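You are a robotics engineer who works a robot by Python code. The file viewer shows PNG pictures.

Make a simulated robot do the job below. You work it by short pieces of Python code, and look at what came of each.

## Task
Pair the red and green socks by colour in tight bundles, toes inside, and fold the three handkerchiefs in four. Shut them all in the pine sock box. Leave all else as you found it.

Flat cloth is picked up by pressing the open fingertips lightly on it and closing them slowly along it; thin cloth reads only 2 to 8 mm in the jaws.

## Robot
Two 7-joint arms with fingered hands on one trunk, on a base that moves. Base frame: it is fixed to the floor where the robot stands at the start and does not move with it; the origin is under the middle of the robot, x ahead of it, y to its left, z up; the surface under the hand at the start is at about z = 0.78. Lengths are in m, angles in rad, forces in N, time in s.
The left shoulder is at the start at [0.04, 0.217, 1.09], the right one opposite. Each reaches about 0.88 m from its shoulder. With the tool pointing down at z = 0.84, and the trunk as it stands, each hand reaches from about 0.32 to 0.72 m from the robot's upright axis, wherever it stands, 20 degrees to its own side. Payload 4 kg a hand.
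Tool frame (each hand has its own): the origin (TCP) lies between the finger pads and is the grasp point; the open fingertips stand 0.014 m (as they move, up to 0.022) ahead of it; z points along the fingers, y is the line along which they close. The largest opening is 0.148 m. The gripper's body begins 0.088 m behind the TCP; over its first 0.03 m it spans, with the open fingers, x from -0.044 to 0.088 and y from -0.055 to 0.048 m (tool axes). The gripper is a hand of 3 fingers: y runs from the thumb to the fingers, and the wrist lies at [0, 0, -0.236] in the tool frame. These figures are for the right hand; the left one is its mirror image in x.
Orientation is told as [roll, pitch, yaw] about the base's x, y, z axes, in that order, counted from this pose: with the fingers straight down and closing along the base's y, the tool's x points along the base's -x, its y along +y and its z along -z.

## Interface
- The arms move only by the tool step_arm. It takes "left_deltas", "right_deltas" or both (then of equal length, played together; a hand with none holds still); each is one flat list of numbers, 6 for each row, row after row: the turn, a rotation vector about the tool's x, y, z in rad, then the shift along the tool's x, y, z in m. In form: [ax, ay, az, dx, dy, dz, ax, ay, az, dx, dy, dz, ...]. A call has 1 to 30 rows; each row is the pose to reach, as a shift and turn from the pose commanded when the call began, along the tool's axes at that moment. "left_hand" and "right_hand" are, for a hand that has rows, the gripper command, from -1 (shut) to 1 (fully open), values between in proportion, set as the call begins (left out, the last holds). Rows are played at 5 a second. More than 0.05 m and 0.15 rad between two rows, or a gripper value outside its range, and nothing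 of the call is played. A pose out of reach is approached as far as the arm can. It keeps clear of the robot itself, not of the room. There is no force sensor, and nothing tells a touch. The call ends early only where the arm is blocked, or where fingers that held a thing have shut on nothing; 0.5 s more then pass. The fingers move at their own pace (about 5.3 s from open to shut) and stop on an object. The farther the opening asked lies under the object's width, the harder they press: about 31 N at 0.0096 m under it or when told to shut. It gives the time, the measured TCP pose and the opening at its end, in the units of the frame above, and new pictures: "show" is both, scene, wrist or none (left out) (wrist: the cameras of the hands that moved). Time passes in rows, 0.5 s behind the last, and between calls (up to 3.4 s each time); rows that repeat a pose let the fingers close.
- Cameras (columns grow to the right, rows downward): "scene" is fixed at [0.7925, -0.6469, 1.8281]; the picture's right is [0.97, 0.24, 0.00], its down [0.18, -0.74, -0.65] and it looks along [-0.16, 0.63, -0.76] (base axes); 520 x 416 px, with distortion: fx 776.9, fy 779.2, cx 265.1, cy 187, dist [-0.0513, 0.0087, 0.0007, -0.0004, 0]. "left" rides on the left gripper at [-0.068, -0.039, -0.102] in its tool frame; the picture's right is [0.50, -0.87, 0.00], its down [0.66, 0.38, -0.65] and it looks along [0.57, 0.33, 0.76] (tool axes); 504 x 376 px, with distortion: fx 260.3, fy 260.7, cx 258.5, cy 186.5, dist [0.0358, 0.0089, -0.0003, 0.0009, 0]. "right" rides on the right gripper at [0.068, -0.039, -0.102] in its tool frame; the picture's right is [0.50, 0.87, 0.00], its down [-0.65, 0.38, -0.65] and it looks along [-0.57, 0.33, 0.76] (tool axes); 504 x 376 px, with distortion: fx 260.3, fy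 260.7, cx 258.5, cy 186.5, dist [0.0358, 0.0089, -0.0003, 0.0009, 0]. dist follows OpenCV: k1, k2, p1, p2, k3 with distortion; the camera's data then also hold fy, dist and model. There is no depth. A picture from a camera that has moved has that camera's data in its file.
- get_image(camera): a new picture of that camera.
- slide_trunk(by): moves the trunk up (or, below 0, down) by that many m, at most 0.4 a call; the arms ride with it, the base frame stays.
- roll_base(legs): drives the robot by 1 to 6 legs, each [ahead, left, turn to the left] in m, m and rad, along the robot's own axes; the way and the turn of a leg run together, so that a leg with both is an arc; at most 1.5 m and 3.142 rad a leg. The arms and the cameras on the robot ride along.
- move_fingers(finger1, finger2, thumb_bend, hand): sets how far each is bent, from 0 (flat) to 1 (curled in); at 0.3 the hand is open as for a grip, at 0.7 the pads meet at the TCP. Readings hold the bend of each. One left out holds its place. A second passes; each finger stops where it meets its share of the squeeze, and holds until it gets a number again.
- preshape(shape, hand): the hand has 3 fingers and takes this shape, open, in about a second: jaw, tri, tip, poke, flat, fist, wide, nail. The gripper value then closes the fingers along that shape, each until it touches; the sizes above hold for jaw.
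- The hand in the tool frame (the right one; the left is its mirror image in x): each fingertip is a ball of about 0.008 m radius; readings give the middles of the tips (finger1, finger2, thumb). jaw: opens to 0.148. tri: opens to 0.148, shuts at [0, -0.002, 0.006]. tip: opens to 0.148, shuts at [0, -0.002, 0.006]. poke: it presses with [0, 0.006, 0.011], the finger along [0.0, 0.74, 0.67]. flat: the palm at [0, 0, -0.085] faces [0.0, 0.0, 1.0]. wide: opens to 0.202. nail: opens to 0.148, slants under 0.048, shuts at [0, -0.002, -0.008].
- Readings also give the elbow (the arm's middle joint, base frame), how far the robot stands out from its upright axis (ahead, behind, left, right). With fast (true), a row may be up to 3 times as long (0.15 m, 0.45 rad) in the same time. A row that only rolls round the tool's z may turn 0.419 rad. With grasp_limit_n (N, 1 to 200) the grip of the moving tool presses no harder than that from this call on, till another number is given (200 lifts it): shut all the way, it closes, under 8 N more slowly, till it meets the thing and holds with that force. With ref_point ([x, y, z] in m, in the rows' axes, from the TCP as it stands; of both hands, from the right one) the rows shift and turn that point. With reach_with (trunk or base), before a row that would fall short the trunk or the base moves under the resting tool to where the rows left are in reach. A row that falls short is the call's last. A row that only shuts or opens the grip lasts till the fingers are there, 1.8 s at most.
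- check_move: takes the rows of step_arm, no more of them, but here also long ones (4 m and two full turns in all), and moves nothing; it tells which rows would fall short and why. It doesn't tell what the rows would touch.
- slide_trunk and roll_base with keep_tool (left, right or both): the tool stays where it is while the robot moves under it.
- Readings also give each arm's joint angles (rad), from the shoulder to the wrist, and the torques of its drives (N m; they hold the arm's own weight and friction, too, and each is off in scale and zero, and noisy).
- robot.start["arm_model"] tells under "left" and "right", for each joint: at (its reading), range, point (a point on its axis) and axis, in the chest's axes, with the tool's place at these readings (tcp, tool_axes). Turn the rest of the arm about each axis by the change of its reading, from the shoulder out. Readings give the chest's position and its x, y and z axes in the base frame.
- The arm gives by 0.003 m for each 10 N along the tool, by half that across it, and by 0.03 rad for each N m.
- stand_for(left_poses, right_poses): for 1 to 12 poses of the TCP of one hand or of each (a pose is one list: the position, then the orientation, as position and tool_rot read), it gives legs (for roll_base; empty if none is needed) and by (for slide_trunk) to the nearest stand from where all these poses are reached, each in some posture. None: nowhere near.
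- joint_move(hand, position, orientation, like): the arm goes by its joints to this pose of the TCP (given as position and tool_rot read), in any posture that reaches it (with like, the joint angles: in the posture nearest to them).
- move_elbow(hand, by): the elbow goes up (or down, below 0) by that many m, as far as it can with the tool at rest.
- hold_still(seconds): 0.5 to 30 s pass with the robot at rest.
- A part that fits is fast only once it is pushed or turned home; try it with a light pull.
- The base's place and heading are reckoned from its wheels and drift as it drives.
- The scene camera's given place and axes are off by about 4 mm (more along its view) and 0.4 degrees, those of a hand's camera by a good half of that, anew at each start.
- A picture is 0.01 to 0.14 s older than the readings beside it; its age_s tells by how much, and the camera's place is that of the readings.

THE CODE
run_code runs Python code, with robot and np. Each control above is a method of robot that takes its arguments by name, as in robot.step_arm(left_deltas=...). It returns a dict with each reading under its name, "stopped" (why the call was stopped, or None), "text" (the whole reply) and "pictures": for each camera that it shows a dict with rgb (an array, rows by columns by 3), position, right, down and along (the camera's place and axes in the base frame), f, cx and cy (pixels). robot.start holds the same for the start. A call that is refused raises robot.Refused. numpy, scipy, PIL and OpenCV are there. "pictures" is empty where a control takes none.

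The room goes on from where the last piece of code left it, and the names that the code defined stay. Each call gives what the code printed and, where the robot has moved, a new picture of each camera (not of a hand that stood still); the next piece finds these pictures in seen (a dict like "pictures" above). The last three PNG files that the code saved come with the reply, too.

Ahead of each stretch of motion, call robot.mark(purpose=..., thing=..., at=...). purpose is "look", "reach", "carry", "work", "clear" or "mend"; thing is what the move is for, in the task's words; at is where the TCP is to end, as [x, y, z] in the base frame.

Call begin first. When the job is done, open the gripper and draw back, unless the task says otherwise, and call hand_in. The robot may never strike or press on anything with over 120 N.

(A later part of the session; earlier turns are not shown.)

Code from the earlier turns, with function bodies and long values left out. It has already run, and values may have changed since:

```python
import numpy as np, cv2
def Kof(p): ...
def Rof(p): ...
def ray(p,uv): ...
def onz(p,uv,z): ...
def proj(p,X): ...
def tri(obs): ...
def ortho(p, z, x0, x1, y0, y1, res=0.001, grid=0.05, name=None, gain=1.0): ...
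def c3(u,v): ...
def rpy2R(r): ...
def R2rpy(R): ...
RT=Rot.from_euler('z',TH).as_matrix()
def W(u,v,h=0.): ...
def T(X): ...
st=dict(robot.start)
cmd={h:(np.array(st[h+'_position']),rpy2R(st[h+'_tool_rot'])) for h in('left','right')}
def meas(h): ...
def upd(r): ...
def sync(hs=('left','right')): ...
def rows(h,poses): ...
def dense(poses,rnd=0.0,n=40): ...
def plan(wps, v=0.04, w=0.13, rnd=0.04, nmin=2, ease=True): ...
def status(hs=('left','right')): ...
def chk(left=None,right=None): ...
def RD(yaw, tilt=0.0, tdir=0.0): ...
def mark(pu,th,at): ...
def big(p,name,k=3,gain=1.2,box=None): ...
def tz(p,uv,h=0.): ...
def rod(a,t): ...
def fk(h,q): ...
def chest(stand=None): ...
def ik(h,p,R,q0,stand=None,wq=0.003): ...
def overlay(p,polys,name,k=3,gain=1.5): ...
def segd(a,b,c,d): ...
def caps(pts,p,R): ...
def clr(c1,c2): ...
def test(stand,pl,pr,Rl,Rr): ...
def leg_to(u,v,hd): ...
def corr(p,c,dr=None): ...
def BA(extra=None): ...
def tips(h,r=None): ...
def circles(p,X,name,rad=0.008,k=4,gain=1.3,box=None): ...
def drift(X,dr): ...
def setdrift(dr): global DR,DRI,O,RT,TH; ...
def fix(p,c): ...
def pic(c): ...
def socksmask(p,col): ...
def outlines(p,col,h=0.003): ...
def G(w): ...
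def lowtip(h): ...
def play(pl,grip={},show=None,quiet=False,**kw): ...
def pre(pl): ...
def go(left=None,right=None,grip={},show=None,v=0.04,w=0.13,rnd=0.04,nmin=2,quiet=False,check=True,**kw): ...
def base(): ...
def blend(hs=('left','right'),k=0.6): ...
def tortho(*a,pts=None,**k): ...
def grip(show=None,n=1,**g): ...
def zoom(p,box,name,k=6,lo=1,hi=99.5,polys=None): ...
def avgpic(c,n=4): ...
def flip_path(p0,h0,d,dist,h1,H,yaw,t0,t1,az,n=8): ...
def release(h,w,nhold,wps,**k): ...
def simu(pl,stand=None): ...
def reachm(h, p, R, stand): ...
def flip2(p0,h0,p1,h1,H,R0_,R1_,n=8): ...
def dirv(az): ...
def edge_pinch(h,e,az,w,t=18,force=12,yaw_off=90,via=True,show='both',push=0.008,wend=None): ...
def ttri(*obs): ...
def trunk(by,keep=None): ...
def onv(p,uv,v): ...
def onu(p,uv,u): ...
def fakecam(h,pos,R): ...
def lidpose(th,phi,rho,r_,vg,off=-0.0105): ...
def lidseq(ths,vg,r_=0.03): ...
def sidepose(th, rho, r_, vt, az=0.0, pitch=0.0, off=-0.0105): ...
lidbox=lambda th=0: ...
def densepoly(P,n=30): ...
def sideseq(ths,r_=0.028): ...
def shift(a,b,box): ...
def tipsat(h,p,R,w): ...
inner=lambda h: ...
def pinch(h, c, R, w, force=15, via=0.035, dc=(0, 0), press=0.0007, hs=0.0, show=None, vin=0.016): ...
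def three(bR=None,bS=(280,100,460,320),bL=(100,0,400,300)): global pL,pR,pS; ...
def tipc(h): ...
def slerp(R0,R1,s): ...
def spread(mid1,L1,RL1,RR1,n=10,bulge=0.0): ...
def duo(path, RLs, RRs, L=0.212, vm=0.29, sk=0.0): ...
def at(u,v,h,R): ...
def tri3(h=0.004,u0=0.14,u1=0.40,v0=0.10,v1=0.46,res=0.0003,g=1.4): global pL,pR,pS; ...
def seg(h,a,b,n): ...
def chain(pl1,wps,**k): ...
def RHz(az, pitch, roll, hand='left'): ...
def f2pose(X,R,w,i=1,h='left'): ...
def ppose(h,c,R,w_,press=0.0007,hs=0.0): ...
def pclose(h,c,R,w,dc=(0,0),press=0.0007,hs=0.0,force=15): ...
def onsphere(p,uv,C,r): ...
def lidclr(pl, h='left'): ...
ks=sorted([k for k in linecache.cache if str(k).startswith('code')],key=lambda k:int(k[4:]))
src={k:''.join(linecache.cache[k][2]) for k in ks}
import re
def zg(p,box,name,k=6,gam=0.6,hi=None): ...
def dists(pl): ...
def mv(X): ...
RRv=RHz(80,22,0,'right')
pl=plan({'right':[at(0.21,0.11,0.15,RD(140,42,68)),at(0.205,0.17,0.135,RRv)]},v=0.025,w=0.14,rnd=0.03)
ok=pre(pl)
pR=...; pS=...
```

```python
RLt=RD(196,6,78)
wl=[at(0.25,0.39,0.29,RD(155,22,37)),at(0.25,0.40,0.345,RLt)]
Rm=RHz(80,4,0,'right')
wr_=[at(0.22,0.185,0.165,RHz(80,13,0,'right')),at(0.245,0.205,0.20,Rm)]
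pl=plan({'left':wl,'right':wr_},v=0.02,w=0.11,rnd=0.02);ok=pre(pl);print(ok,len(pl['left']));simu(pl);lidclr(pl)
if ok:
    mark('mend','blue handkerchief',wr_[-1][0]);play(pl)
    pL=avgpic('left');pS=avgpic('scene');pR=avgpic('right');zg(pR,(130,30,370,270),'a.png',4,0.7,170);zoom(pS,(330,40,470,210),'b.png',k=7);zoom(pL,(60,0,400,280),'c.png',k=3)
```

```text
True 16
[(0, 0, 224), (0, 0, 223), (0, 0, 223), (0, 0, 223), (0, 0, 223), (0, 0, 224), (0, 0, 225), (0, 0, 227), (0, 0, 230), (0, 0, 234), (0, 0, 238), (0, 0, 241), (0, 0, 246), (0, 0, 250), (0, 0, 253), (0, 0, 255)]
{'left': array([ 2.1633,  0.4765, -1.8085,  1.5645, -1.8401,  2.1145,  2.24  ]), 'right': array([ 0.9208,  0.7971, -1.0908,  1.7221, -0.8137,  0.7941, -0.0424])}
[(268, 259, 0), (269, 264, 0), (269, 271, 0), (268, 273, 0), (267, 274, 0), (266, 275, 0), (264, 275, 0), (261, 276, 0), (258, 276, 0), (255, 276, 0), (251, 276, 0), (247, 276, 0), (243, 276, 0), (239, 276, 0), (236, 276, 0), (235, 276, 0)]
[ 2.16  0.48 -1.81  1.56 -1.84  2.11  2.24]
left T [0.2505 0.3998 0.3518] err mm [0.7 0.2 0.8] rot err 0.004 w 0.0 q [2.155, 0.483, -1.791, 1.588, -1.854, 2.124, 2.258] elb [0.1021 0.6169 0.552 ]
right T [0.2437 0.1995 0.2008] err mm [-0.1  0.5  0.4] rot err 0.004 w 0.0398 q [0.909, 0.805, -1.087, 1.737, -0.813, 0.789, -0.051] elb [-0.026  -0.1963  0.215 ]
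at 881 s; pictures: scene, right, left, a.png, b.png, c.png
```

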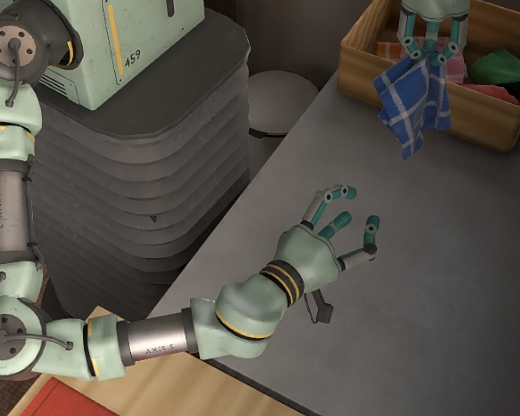

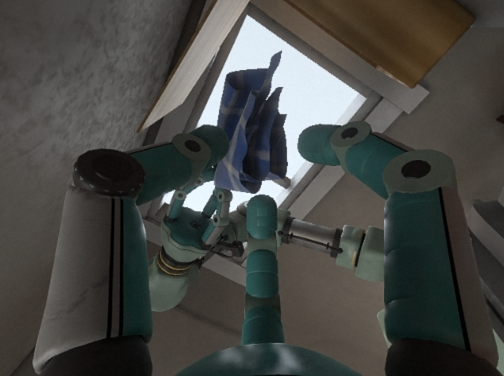

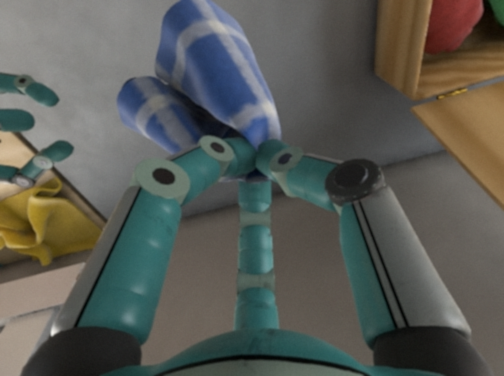

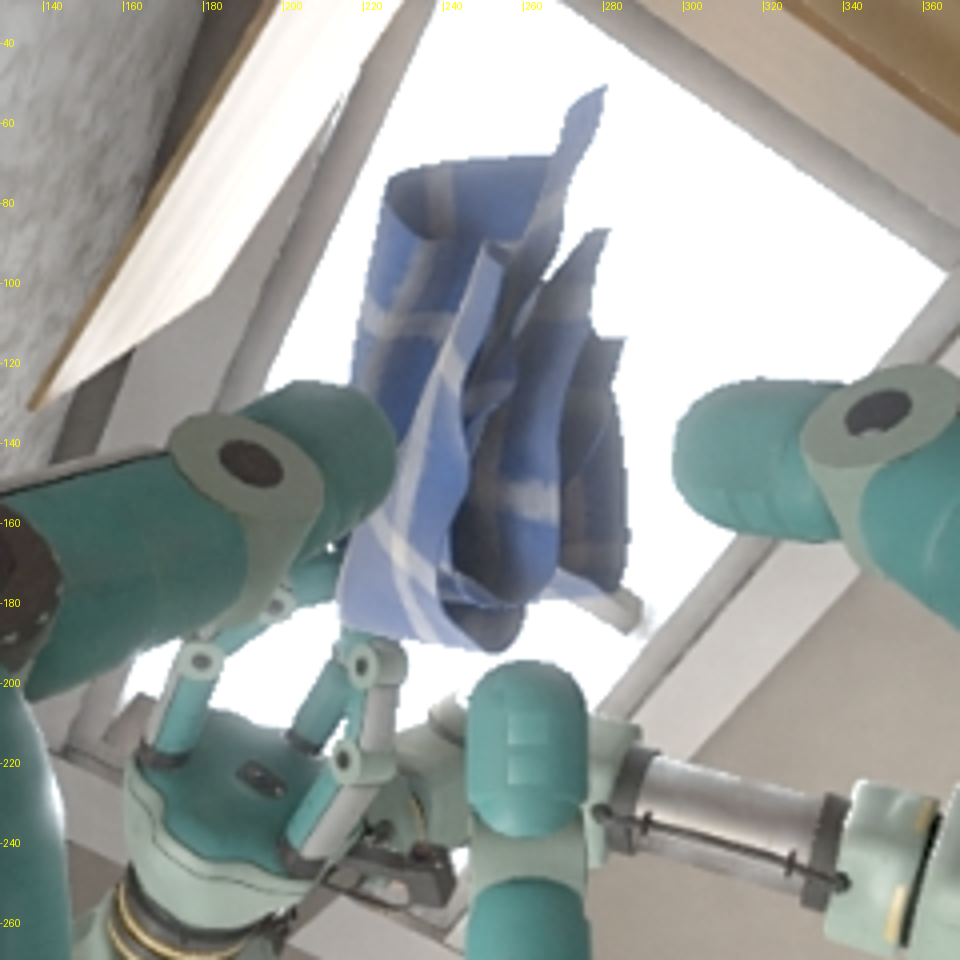

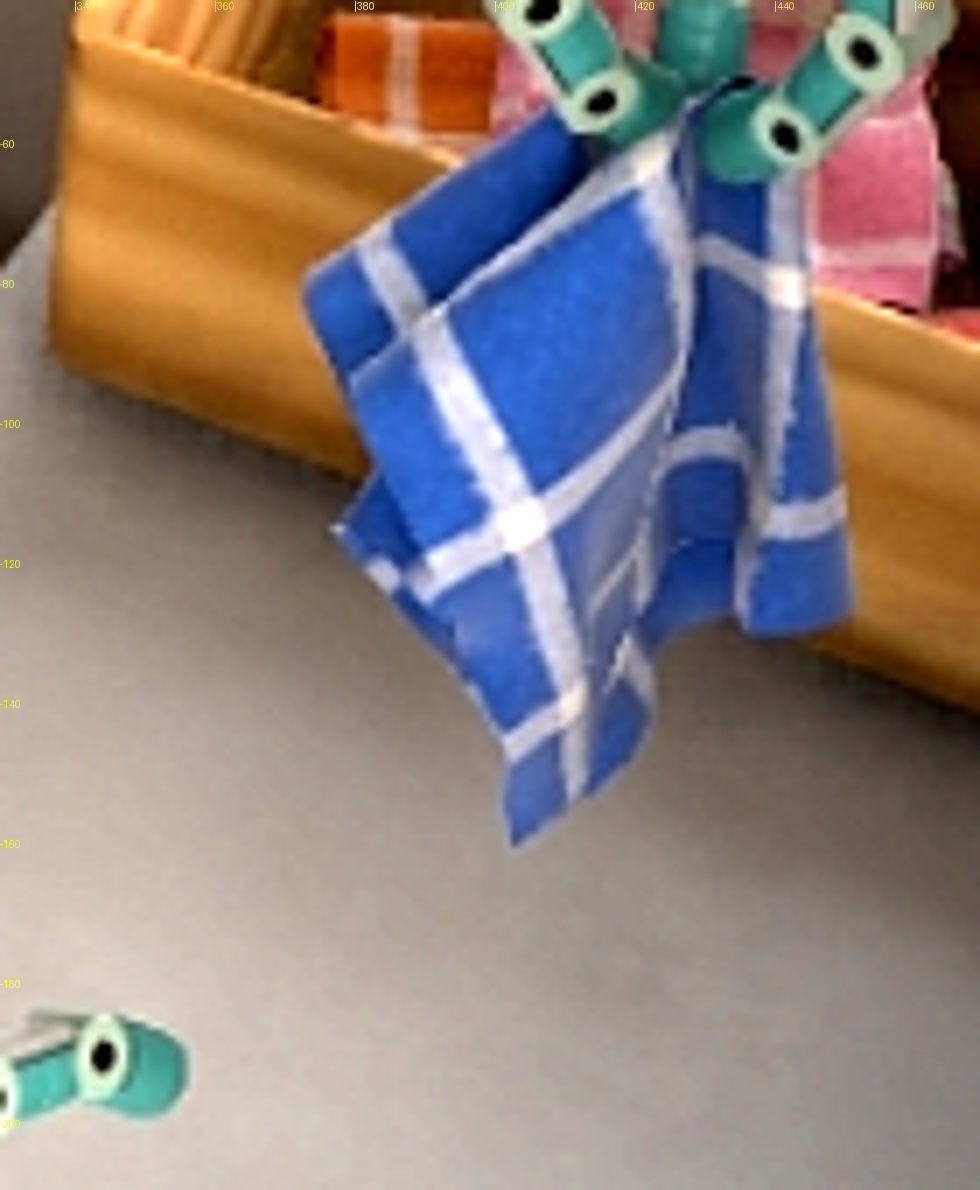

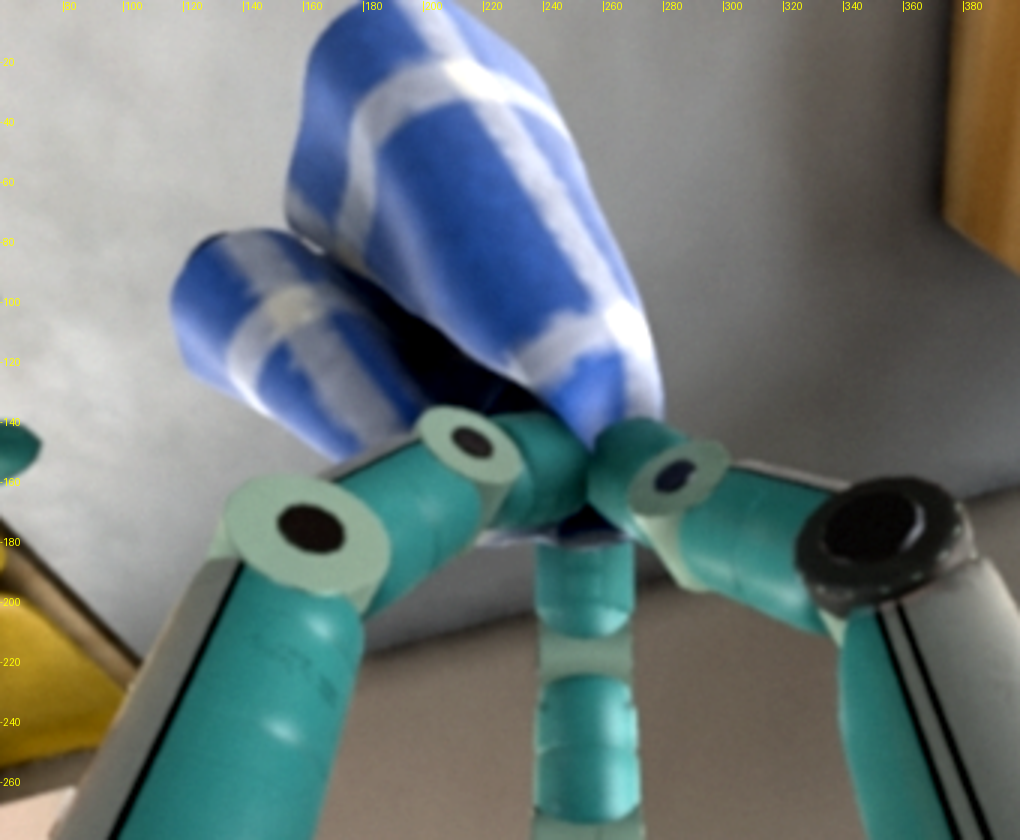

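```python
for n,a,b in [('C',(402.5,160),(251,89)),('C?',(402.5,160),(281,51)),('D',(377,115),(285,113)),('D?',(377,115),(282,86)),('x1',(411,140),(243,121)),('x2',(404,114),(228,167)),('st',(402,146),(246,130)),('st2',(411,153),(249,97)),('B',(420,144),(281,51)),('fe',(379,94),(253,192))]:
    print(n,end=' ');ttri((pS,a),(pR,b))
zg(pR,(205,40,300,200),'a.png',8,0.7,150)
```

```text
C [0.2663 0.3276 0.2007] [array([1.9, 1. ]), array([2.7, 2.7])]
C? [0.2585 0.3595 0.1658] [array([2.3, 1.2]), array([3. , 3.4])]
D [0.2111 0.3797 0.218 ] [array([8.9, 3.2]), array([9.2, 8.8])]
D? [0.2176 0.3931 0.2017] [array([15.,  7.]), array([15.7, 16.9])]
x1 [0.264  0.3411 0.2336] [array([-1.5, -0.7]), array([-1.8, -1.6])]
x2 [0.2514 0.3336 0.2848] [array([0.2, 0.1]), array([0.2, 0.2])]
st [0.2575 0.3236 0.2332] [array([-1.3, -0.6]), array([-1.7, -1.5])]
st2 [0.2692 0.3392 0.2098] [array([-0.9, -0.5]), array([-1.2, -1.1])]
B [0.2637 0.4031 0.1685] [array([-1.1, -0.6]), array([-1.2, -1.4])]
fe [0.2106 0.3378 0.3004] [array([1.2, 0.3]), array([1.1, 1. ])]
at 881 s; pictures: a.png
```

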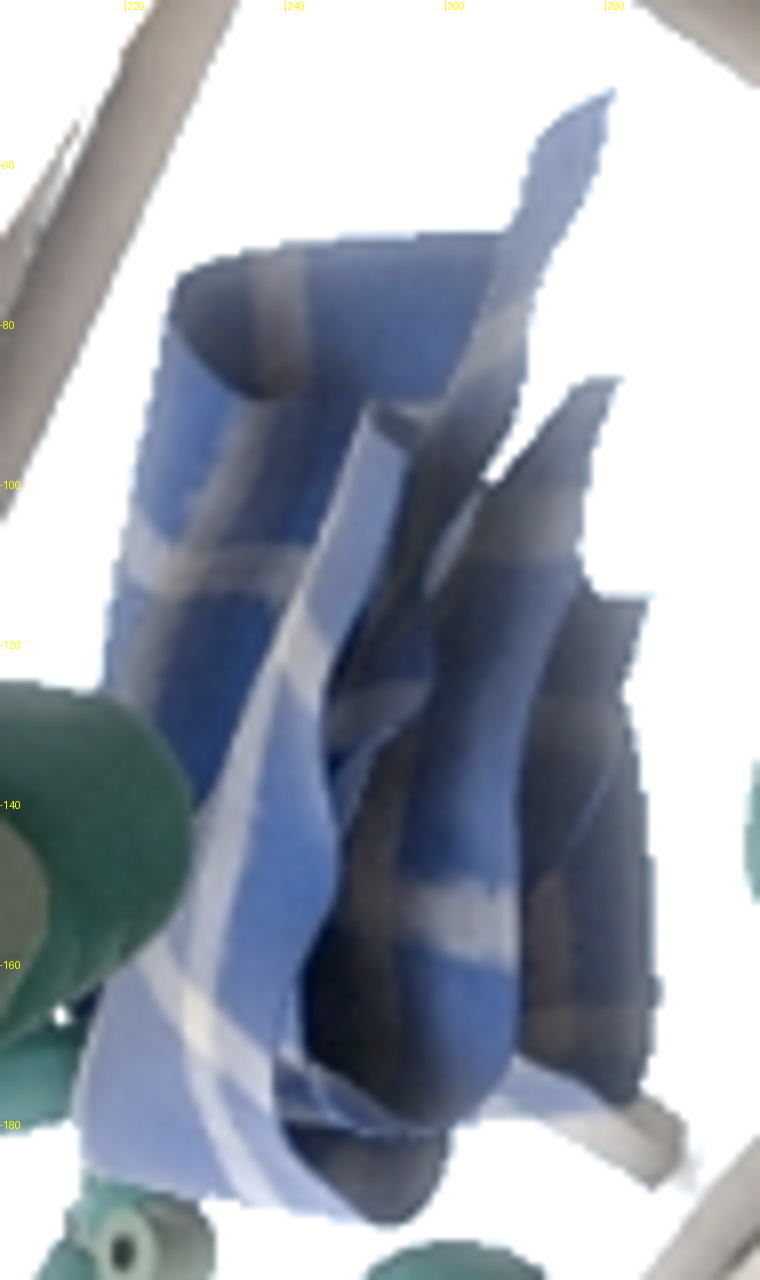

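```python
ttri((pS,(402.5,160)),(pR,(256,96)))
Rm=RHz(75,3,0,'right');Cm=np.array([0.2605,0.338,0.2205]);pg=at(*Cm,Rm);print(T(tipsat('right',*pg,0.04)))
mark('mend','blue handkerchief',W(*Cm))
go(right=[(pg[0]-0.045*Rm[:,2],Rm),pg],v=0.02,rnd=0.02)
pR=avgpic('right');pS=avgpic('scene');zg(pR,(170,60,350,260),'a.png',5,0.7,170);zoom(pS,(350,80,460,200),'b.png',k=8);print(proj(pR,tipc('right')[None]))
```

```text
[0.2631 0.3266 0.2025] [array([-0.2, -0.1]), array([-0.3, -0.3])]
[[0.2466 0.3404 0.1963]
 [0.2473 0.3428 0.2447]
 [0.2875 0.3308 0.2205]]
right T [0.259  0.3325 0.2215] err mm [0.2 0.3 0.7] rot err 0.002 w 0.0398 q [1.094, 0.574, -1.353, 1.82, -0.915, 0.258, 0.384] elb [ 0.0449 -0.1314  0.23  ]
[[259.8026 168.4654]]
at 884 s; pictures: scene, right, a.png, b.png
```

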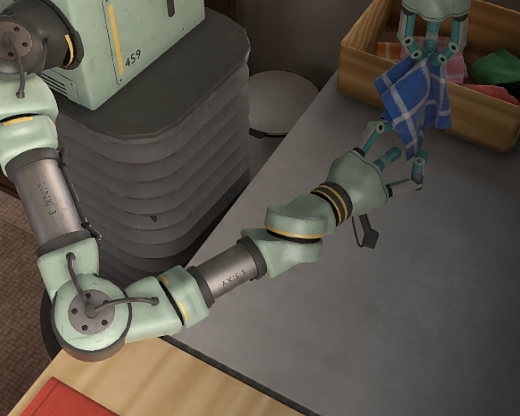

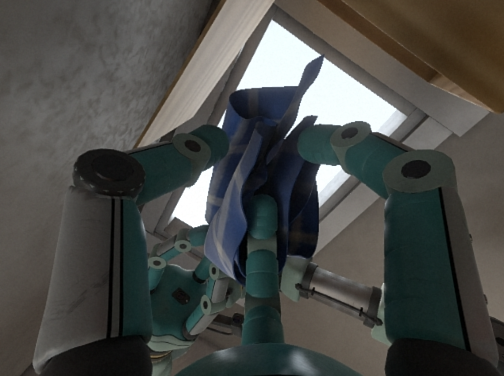

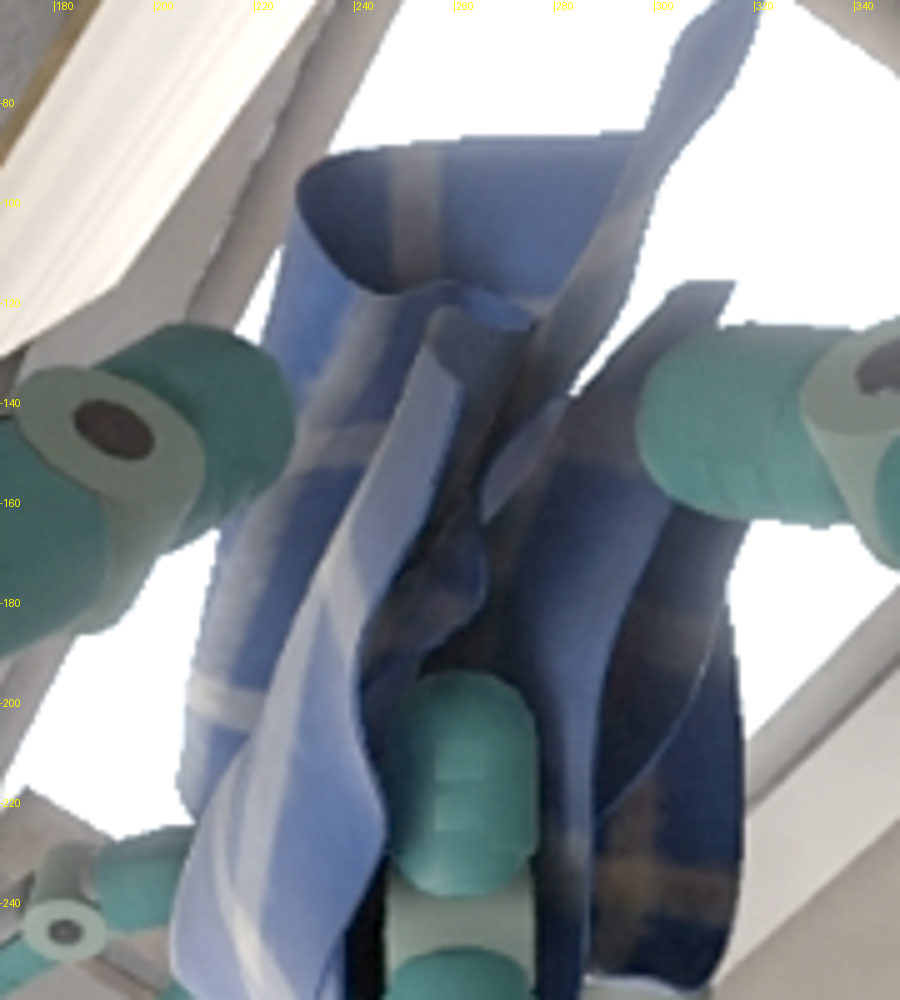

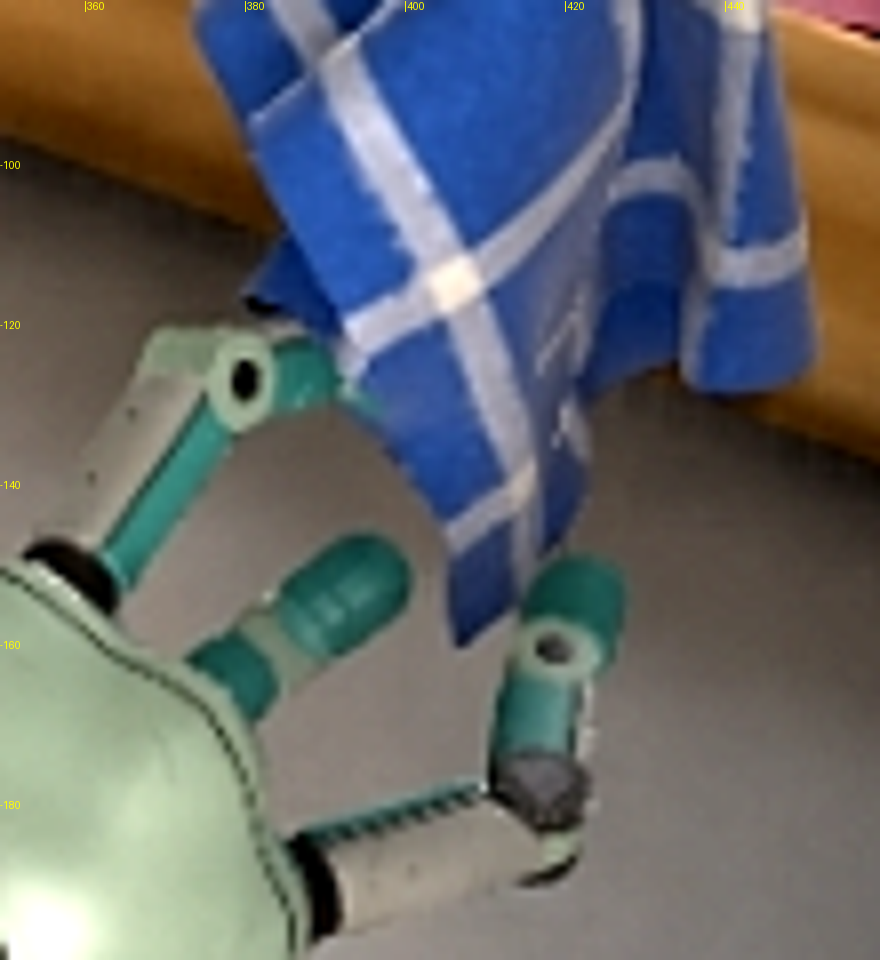

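```python
p0=cmd['right'][0];d=RT@np.array([0.005,0.006,-0.002]);n=8
play({'right':[(p0+d*min(1,3*s),Rm) for s in np.linspace(1/n,1,n)]},grip={'right':-1},grasp_limit_n=14);print(st['right_fingertips'])
pR=avgpic('right');pS=avgpic('scene');zg(pR,(170,60,350,260),'a.png',5,0.7,170);zoom(pS,(350,80,460,200),'b.png',k=8)
```

```text
right T [0.2637 0.3379 0.2201] err mm [-0.3 -0.2  1.3] rot err 0.004 w 0.0 q [1.094, 0.555, -1.349, 1.796, -0.915, 0.264, 0.377] elb [ 0.0484 -0.1252  0.228 ]
[[0.0101, 0.0072, 0.0082], [-0.0096, 0.007, 0.0079], [0.0, -0.0039, 0.0083]]
at 887 s; pictures: scene, right, a.png, b.png
```

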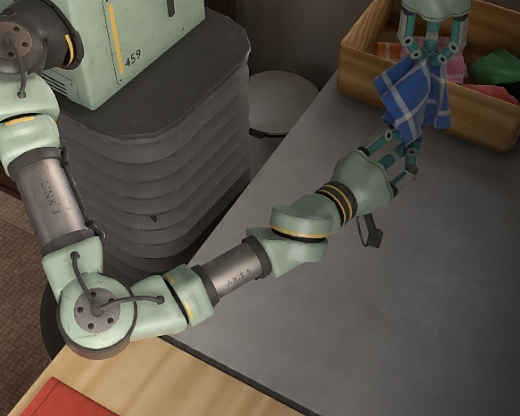

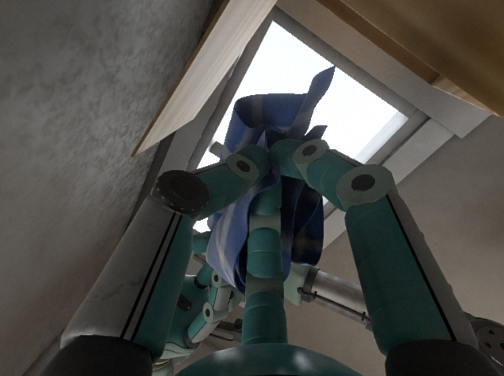

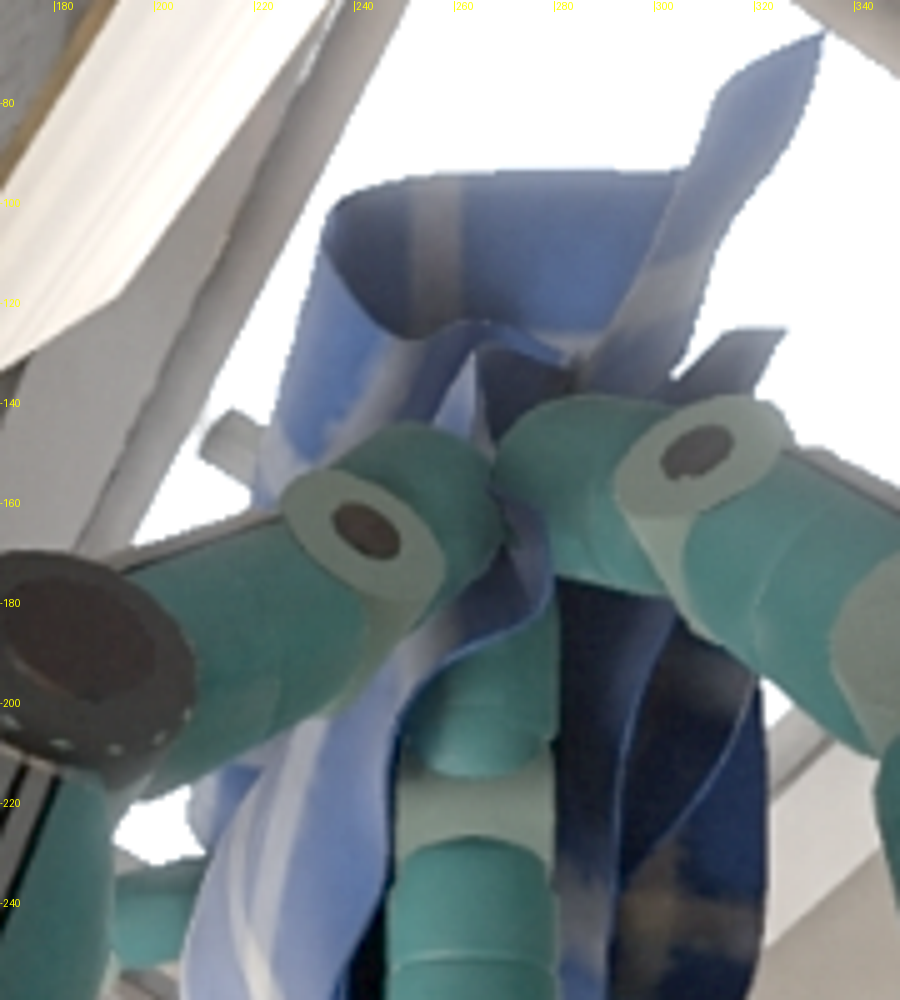

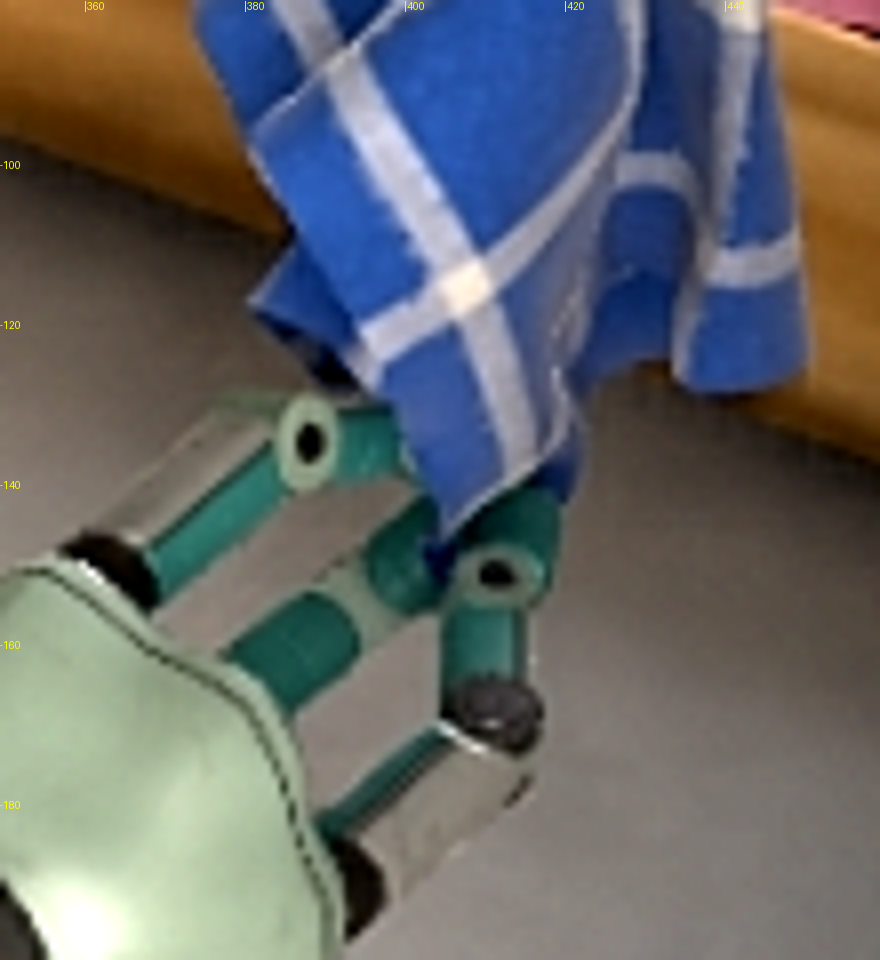

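```python
status()
import inspect
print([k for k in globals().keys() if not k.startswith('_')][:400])
print(len(src), type(src), type(ks), len(ks))
```

```text
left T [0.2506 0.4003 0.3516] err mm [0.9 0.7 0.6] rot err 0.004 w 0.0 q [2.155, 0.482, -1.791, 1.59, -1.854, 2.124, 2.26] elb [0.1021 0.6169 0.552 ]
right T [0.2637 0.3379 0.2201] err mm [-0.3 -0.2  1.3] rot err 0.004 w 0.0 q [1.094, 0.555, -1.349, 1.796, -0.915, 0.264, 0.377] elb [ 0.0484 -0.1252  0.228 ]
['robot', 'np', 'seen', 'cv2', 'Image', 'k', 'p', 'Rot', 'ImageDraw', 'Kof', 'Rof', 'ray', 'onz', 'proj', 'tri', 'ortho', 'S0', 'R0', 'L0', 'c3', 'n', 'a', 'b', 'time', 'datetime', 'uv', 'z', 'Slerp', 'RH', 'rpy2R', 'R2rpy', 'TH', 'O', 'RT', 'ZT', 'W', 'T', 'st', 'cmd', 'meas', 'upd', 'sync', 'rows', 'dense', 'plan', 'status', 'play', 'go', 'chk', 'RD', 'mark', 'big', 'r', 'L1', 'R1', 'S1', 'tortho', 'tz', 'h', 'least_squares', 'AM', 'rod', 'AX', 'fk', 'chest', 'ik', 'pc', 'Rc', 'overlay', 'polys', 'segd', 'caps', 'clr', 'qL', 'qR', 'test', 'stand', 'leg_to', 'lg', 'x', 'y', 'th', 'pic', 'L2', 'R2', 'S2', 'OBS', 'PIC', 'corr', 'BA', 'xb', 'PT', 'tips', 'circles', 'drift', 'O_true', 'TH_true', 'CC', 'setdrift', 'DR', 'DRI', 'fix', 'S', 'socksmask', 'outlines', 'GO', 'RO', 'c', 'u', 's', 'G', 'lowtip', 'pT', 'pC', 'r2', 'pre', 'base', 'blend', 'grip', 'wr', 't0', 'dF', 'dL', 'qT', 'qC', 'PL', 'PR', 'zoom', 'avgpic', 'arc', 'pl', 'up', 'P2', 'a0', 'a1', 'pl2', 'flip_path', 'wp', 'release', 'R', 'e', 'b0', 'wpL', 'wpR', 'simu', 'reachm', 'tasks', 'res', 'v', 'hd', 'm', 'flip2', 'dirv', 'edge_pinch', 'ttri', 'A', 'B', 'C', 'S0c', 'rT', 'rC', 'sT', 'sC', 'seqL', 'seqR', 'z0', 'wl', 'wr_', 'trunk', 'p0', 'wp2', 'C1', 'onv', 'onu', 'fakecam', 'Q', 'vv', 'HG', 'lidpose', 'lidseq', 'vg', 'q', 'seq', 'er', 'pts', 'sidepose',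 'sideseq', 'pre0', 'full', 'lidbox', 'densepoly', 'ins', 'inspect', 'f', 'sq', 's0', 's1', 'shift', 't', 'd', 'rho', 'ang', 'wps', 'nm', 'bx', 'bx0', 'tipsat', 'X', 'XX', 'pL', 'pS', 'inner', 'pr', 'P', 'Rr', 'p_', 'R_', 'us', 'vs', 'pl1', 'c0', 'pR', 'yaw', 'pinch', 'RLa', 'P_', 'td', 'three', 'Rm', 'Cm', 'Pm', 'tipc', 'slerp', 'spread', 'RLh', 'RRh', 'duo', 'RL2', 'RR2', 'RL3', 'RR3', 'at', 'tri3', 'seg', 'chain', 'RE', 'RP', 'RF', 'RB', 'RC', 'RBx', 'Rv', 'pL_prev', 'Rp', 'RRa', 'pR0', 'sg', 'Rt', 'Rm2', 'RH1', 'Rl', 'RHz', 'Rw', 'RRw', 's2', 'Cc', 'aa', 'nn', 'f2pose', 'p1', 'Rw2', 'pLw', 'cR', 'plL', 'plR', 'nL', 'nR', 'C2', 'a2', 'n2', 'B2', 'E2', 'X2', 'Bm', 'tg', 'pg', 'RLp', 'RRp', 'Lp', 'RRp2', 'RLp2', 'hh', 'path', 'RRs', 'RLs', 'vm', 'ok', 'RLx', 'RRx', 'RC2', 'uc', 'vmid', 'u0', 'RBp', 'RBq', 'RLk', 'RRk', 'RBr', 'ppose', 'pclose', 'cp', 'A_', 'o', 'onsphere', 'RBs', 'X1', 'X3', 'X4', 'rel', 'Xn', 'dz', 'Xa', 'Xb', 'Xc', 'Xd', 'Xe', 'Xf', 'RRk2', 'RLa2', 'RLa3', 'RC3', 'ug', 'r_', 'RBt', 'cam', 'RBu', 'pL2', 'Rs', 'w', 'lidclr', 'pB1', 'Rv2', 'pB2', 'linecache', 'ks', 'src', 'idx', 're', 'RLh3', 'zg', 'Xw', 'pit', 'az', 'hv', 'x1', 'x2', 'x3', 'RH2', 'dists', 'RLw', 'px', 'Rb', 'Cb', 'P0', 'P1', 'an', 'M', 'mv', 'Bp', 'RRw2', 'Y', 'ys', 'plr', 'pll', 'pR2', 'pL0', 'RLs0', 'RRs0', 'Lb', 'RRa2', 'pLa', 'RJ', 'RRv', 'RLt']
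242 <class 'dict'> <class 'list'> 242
at 887 s; pictures: none, as the robot has not moved
```

```python
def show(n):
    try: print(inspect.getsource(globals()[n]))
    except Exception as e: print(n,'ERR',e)
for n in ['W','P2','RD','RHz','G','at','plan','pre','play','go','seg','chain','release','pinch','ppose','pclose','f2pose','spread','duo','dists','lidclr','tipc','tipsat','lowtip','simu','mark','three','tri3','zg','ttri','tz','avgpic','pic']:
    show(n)
```

```text
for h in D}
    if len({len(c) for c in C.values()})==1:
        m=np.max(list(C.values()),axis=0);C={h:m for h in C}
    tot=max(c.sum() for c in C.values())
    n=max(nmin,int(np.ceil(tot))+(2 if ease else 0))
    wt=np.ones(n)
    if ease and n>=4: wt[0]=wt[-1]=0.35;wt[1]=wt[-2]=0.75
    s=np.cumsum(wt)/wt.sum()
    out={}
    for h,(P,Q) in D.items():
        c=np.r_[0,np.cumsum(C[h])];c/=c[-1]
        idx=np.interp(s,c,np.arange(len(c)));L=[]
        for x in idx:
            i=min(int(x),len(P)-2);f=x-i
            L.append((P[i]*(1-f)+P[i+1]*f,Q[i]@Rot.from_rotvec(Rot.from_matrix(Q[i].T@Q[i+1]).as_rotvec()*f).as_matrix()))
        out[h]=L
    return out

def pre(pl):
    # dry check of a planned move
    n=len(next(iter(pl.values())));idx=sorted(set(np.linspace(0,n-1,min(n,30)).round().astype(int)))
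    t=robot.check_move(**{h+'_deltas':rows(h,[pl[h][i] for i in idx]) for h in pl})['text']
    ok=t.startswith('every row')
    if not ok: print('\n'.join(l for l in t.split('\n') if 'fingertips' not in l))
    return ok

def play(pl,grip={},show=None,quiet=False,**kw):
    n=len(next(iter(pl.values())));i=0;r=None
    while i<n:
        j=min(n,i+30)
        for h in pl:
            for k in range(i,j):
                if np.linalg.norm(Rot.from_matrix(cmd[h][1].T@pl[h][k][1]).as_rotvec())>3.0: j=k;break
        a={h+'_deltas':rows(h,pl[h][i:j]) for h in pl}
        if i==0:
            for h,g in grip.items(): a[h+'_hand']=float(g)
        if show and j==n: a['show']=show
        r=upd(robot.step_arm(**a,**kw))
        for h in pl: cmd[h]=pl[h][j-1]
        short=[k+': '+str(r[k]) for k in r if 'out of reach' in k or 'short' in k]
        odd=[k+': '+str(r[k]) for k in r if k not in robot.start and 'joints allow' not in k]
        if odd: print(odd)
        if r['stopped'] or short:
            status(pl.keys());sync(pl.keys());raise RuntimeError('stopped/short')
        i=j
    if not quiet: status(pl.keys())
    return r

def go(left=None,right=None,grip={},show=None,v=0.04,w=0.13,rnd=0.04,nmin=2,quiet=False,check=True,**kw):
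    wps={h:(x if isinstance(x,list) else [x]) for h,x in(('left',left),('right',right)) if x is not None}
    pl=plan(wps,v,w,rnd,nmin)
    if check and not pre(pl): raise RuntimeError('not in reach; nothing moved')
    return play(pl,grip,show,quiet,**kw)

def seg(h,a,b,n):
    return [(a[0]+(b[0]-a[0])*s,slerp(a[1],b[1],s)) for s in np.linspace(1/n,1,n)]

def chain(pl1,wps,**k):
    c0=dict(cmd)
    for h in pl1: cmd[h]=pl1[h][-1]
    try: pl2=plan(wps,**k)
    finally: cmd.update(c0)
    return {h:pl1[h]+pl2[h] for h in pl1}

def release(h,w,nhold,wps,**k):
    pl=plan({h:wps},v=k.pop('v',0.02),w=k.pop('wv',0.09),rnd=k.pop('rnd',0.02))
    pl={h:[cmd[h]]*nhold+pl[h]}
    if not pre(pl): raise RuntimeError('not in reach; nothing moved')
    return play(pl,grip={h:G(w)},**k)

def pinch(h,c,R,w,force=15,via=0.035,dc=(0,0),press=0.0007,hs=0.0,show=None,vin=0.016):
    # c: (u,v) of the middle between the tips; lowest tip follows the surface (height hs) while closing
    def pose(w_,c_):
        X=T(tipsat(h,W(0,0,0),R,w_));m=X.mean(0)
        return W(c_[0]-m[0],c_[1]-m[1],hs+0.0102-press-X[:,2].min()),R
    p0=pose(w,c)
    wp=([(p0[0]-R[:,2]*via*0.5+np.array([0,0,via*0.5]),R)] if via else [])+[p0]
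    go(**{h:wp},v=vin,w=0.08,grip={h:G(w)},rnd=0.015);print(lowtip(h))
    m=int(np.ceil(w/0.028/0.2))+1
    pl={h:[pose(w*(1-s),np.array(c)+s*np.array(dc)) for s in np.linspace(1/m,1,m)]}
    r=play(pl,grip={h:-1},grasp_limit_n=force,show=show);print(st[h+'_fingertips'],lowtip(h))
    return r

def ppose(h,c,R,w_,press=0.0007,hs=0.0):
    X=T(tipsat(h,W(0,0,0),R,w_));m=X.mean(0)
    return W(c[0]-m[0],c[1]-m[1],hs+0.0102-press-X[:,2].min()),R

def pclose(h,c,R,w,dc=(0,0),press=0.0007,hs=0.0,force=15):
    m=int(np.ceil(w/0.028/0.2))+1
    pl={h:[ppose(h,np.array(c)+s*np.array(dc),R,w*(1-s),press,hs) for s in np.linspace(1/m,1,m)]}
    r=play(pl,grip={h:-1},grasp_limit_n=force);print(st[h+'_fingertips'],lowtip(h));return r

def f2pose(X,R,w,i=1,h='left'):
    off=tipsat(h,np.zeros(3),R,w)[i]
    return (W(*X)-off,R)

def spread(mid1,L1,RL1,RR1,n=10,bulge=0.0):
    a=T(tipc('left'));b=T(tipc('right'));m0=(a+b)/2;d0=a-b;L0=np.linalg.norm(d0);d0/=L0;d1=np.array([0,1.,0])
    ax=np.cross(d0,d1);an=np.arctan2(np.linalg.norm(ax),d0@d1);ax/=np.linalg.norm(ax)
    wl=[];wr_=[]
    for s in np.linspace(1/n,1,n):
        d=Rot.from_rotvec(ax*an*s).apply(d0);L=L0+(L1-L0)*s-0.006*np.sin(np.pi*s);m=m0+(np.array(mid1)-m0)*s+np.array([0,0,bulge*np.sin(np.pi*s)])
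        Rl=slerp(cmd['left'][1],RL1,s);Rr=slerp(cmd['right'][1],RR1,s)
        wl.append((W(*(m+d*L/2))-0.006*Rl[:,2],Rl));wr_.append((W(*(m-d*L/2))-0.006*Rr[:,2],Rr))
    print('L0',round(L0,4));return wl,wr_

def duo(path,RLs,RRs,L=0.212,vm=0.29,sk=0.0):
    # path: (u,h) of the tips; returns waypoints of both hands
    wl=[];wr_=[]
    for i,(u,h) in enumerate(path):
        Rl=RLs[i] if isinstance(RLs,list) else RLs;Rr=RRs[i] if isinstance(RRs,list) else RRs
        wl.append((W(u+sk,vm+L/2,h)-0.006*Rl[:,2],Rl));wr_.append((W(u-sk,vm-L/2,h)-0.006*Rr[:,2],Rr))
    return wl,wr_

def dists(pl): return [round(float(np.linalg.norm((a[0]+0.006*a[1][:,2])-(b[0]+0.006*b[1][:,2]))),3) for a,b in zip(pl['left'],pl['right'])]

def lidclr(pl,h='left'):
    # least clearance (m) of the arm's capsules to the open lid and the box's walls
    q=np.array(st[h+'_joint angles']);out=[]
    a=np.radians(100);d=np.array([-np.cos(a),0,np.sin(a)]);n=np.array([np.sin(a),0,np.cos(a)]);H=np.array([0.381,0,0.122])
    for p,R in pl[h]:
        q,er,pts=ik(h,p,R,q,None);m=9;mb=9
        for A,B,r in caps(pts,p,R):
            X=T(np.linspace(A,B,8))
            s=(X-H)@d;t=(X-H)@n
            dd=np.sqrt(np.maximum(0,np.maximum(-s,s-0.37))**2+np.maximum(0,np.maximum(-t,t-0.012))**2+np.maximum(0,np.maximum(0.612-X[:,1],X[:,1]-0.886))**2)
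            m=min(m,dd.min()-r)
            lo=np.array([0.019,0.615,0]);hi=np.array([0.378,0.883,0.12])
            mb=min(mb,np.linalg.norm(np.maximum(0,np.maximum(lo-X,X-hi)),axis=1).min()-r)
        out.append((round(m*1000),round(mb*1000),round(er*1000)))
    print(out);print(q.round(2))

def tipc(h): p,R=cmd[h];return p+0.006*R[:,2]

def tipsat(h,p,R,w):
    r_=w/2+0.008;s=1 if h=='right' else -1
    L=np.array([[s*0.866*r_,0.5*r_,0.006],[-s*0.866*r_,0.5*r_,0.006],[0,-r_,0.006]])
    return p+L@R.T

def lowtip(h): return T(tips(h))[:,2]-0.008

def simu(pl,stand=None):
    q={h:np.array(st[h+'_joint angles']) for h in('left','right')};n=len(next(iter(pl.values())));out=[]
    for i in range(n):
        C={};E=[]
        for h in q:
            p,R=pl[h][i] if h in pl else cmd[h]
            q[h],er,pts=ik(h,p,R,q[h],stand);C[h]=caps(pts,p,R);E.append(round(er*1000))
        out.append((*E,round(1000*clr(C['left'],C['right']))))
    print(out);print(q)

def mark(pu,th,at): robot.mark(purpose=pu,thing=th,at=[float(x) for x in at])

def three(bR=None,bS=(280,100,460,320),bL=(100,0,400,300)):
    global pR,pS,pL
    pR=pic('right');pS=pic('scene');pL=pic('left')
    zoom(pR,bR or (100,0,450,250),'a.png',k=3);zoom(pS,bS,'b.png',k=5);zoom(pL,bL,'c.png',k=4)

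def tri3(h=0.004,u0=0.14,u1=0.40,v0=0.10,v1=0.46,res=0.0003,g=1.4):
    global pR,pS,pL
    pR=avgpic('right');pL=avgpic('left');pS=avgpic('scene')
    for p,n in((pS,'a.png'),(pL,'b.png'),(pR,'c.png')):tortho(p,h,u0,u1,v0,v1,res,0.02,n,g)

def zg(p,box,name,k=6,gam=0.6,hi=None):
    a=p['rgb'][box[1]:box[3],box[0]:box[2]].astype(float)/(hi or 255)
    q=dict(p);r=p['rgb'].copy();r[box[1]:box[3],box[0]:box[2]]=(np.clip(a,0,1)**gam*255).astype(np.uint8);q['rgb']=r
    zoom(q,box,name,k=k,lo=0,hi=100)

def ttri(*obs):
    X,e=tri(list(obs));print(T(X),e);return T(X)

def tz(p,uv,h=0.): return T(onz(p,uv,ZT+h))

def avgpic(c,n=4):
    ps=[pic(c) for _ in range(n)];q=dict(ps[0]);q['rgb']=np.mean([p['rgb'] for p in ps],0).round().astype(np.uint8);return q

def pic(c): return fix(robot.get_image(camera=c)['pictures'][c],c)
at 887 s; pictures: none, as the robot has not moved
```

```python
import linecache,re
ks=sorted([k for k in linecache.cache if str(k).startswith('code')],key=lambda k:int(k[4:]))
src={k:''.join(linecache.cache[k][2]) for k in ks}
print(len(ks),ks[-1])
for k in ks[-12:-3]:
    print('-----',k); print(src[k][:1500])
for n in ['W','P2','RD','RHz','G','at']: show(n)
pR=avgpic('right');pS=avgpic('scene');pL=avgpic('left')
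zoom(pR,(0,0,504,376),'a.png',k=2);zoom(pS,(0,0,520,416),'b.png',k=2);zoom(pL,(0,0,504,376),'c.png',k=2)
```

```text
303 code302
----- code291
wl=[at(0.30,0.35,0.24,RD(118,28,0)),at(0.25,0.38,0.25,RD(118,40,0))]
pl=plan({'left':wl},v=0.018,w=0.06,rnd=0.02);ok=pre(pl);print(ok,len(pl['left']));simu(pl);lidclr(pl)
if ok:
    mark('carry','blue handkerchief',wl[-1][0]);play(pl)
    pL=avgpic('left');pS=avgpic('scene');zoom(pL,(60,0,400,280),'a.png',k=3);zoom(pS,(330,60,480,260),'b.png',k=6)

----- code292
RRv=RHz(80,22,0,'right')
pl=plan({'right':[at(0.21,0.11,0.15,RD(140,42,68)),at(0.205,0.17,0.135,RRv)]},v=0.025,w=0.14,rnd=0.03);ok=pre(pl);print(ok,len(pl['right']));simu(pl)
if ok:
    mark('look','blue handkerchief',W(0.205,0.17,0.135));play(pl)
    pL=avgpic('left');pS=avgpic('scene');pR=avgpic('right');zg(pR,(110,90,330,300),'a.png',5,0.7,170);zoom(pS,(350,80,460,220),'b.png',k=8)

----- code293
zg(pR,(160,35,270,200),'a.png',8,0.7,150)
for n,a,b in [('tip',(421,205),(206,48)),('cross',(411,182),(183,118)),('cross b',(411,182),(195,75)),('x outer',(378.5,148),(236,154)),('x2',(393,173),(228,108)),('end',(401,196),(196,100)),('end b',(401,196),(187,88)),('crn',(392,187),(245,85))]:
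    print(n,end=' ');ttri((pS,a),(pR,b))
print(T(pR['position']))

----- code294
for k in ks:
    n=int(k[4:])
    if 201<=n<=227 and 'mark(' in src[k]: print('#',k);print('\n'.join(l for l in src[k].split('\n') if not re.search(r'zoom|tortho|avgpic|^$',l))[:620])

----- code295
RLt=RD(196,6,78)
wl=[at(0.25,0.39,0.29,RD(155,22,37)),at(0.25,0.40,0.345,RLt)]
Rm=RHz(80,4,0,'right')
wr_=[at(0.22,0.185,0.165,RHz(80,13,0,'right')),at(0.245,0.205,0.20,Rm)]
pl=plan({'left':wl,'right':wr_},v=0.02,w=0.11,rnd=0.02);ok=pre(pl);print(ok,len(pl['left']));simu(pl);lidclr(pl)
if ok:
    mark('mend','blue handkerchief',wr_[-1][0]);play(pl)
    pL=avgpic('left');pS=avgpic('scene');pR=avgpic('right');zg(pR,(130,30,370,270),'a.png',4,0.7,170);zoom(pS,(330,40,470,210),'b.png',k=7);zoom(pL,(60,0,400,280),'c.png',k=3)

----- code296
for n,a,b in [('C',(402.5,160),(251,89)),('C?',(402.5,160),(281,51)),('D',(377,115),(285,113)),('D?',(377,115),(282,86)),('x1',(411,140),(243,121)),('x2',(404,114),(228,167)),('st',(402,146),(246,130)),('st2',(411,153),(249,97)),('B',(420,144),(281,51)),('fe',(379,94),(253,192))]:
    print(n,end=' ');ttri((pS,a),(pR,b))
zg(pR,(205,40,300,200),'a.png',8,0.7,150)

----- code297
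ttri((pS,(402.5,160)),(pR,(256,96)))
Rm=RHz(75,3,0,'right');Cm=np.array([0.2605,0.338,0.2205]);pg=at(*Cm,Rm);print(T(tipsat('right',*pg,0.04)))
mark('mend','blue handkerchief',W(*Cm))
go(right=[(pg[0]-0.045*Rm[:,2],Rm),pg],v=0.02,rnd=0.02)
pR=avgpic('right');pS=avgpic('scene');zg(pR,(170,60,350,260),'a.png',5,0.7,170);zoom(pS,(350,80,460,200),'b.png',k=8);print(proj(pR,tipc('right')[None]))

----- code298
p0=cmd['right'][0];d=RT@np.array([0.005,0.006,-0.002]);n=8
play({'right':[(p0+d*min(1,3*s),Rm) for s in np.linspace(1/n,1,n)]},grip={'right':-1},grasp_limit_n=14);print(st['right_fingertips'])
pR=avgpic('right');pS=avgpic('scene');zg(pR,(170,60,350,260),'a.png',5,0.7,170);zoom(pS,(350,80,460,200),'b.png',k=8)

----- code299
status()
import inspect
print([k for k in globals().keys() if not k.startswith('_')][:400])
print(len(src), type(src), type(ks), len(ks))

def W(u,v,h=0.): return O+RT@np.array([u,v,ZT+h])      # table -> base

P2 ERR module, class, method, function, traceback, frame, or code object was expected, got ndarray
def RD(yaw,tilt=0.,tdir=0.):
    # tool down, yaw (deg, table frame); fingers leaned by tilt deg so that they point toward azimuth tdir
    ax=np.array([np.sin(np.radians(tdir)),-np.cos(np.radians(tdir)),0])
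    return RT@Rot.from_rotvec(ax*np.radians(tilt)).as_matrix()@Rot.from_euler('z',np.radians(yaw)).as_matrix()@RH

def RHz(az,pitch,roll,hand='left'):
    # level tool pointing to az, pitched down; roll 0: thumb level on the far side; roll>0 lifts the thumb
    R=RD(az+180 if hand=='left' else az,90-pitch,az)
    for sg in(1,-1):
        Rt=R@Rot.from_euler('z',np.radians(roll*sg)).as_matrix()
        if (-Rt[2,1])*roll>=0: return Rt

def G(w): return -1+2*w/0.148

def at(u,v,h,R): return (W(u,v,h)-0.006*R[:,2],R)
at 887 s; pictures: a.png, b.png, c.png
```

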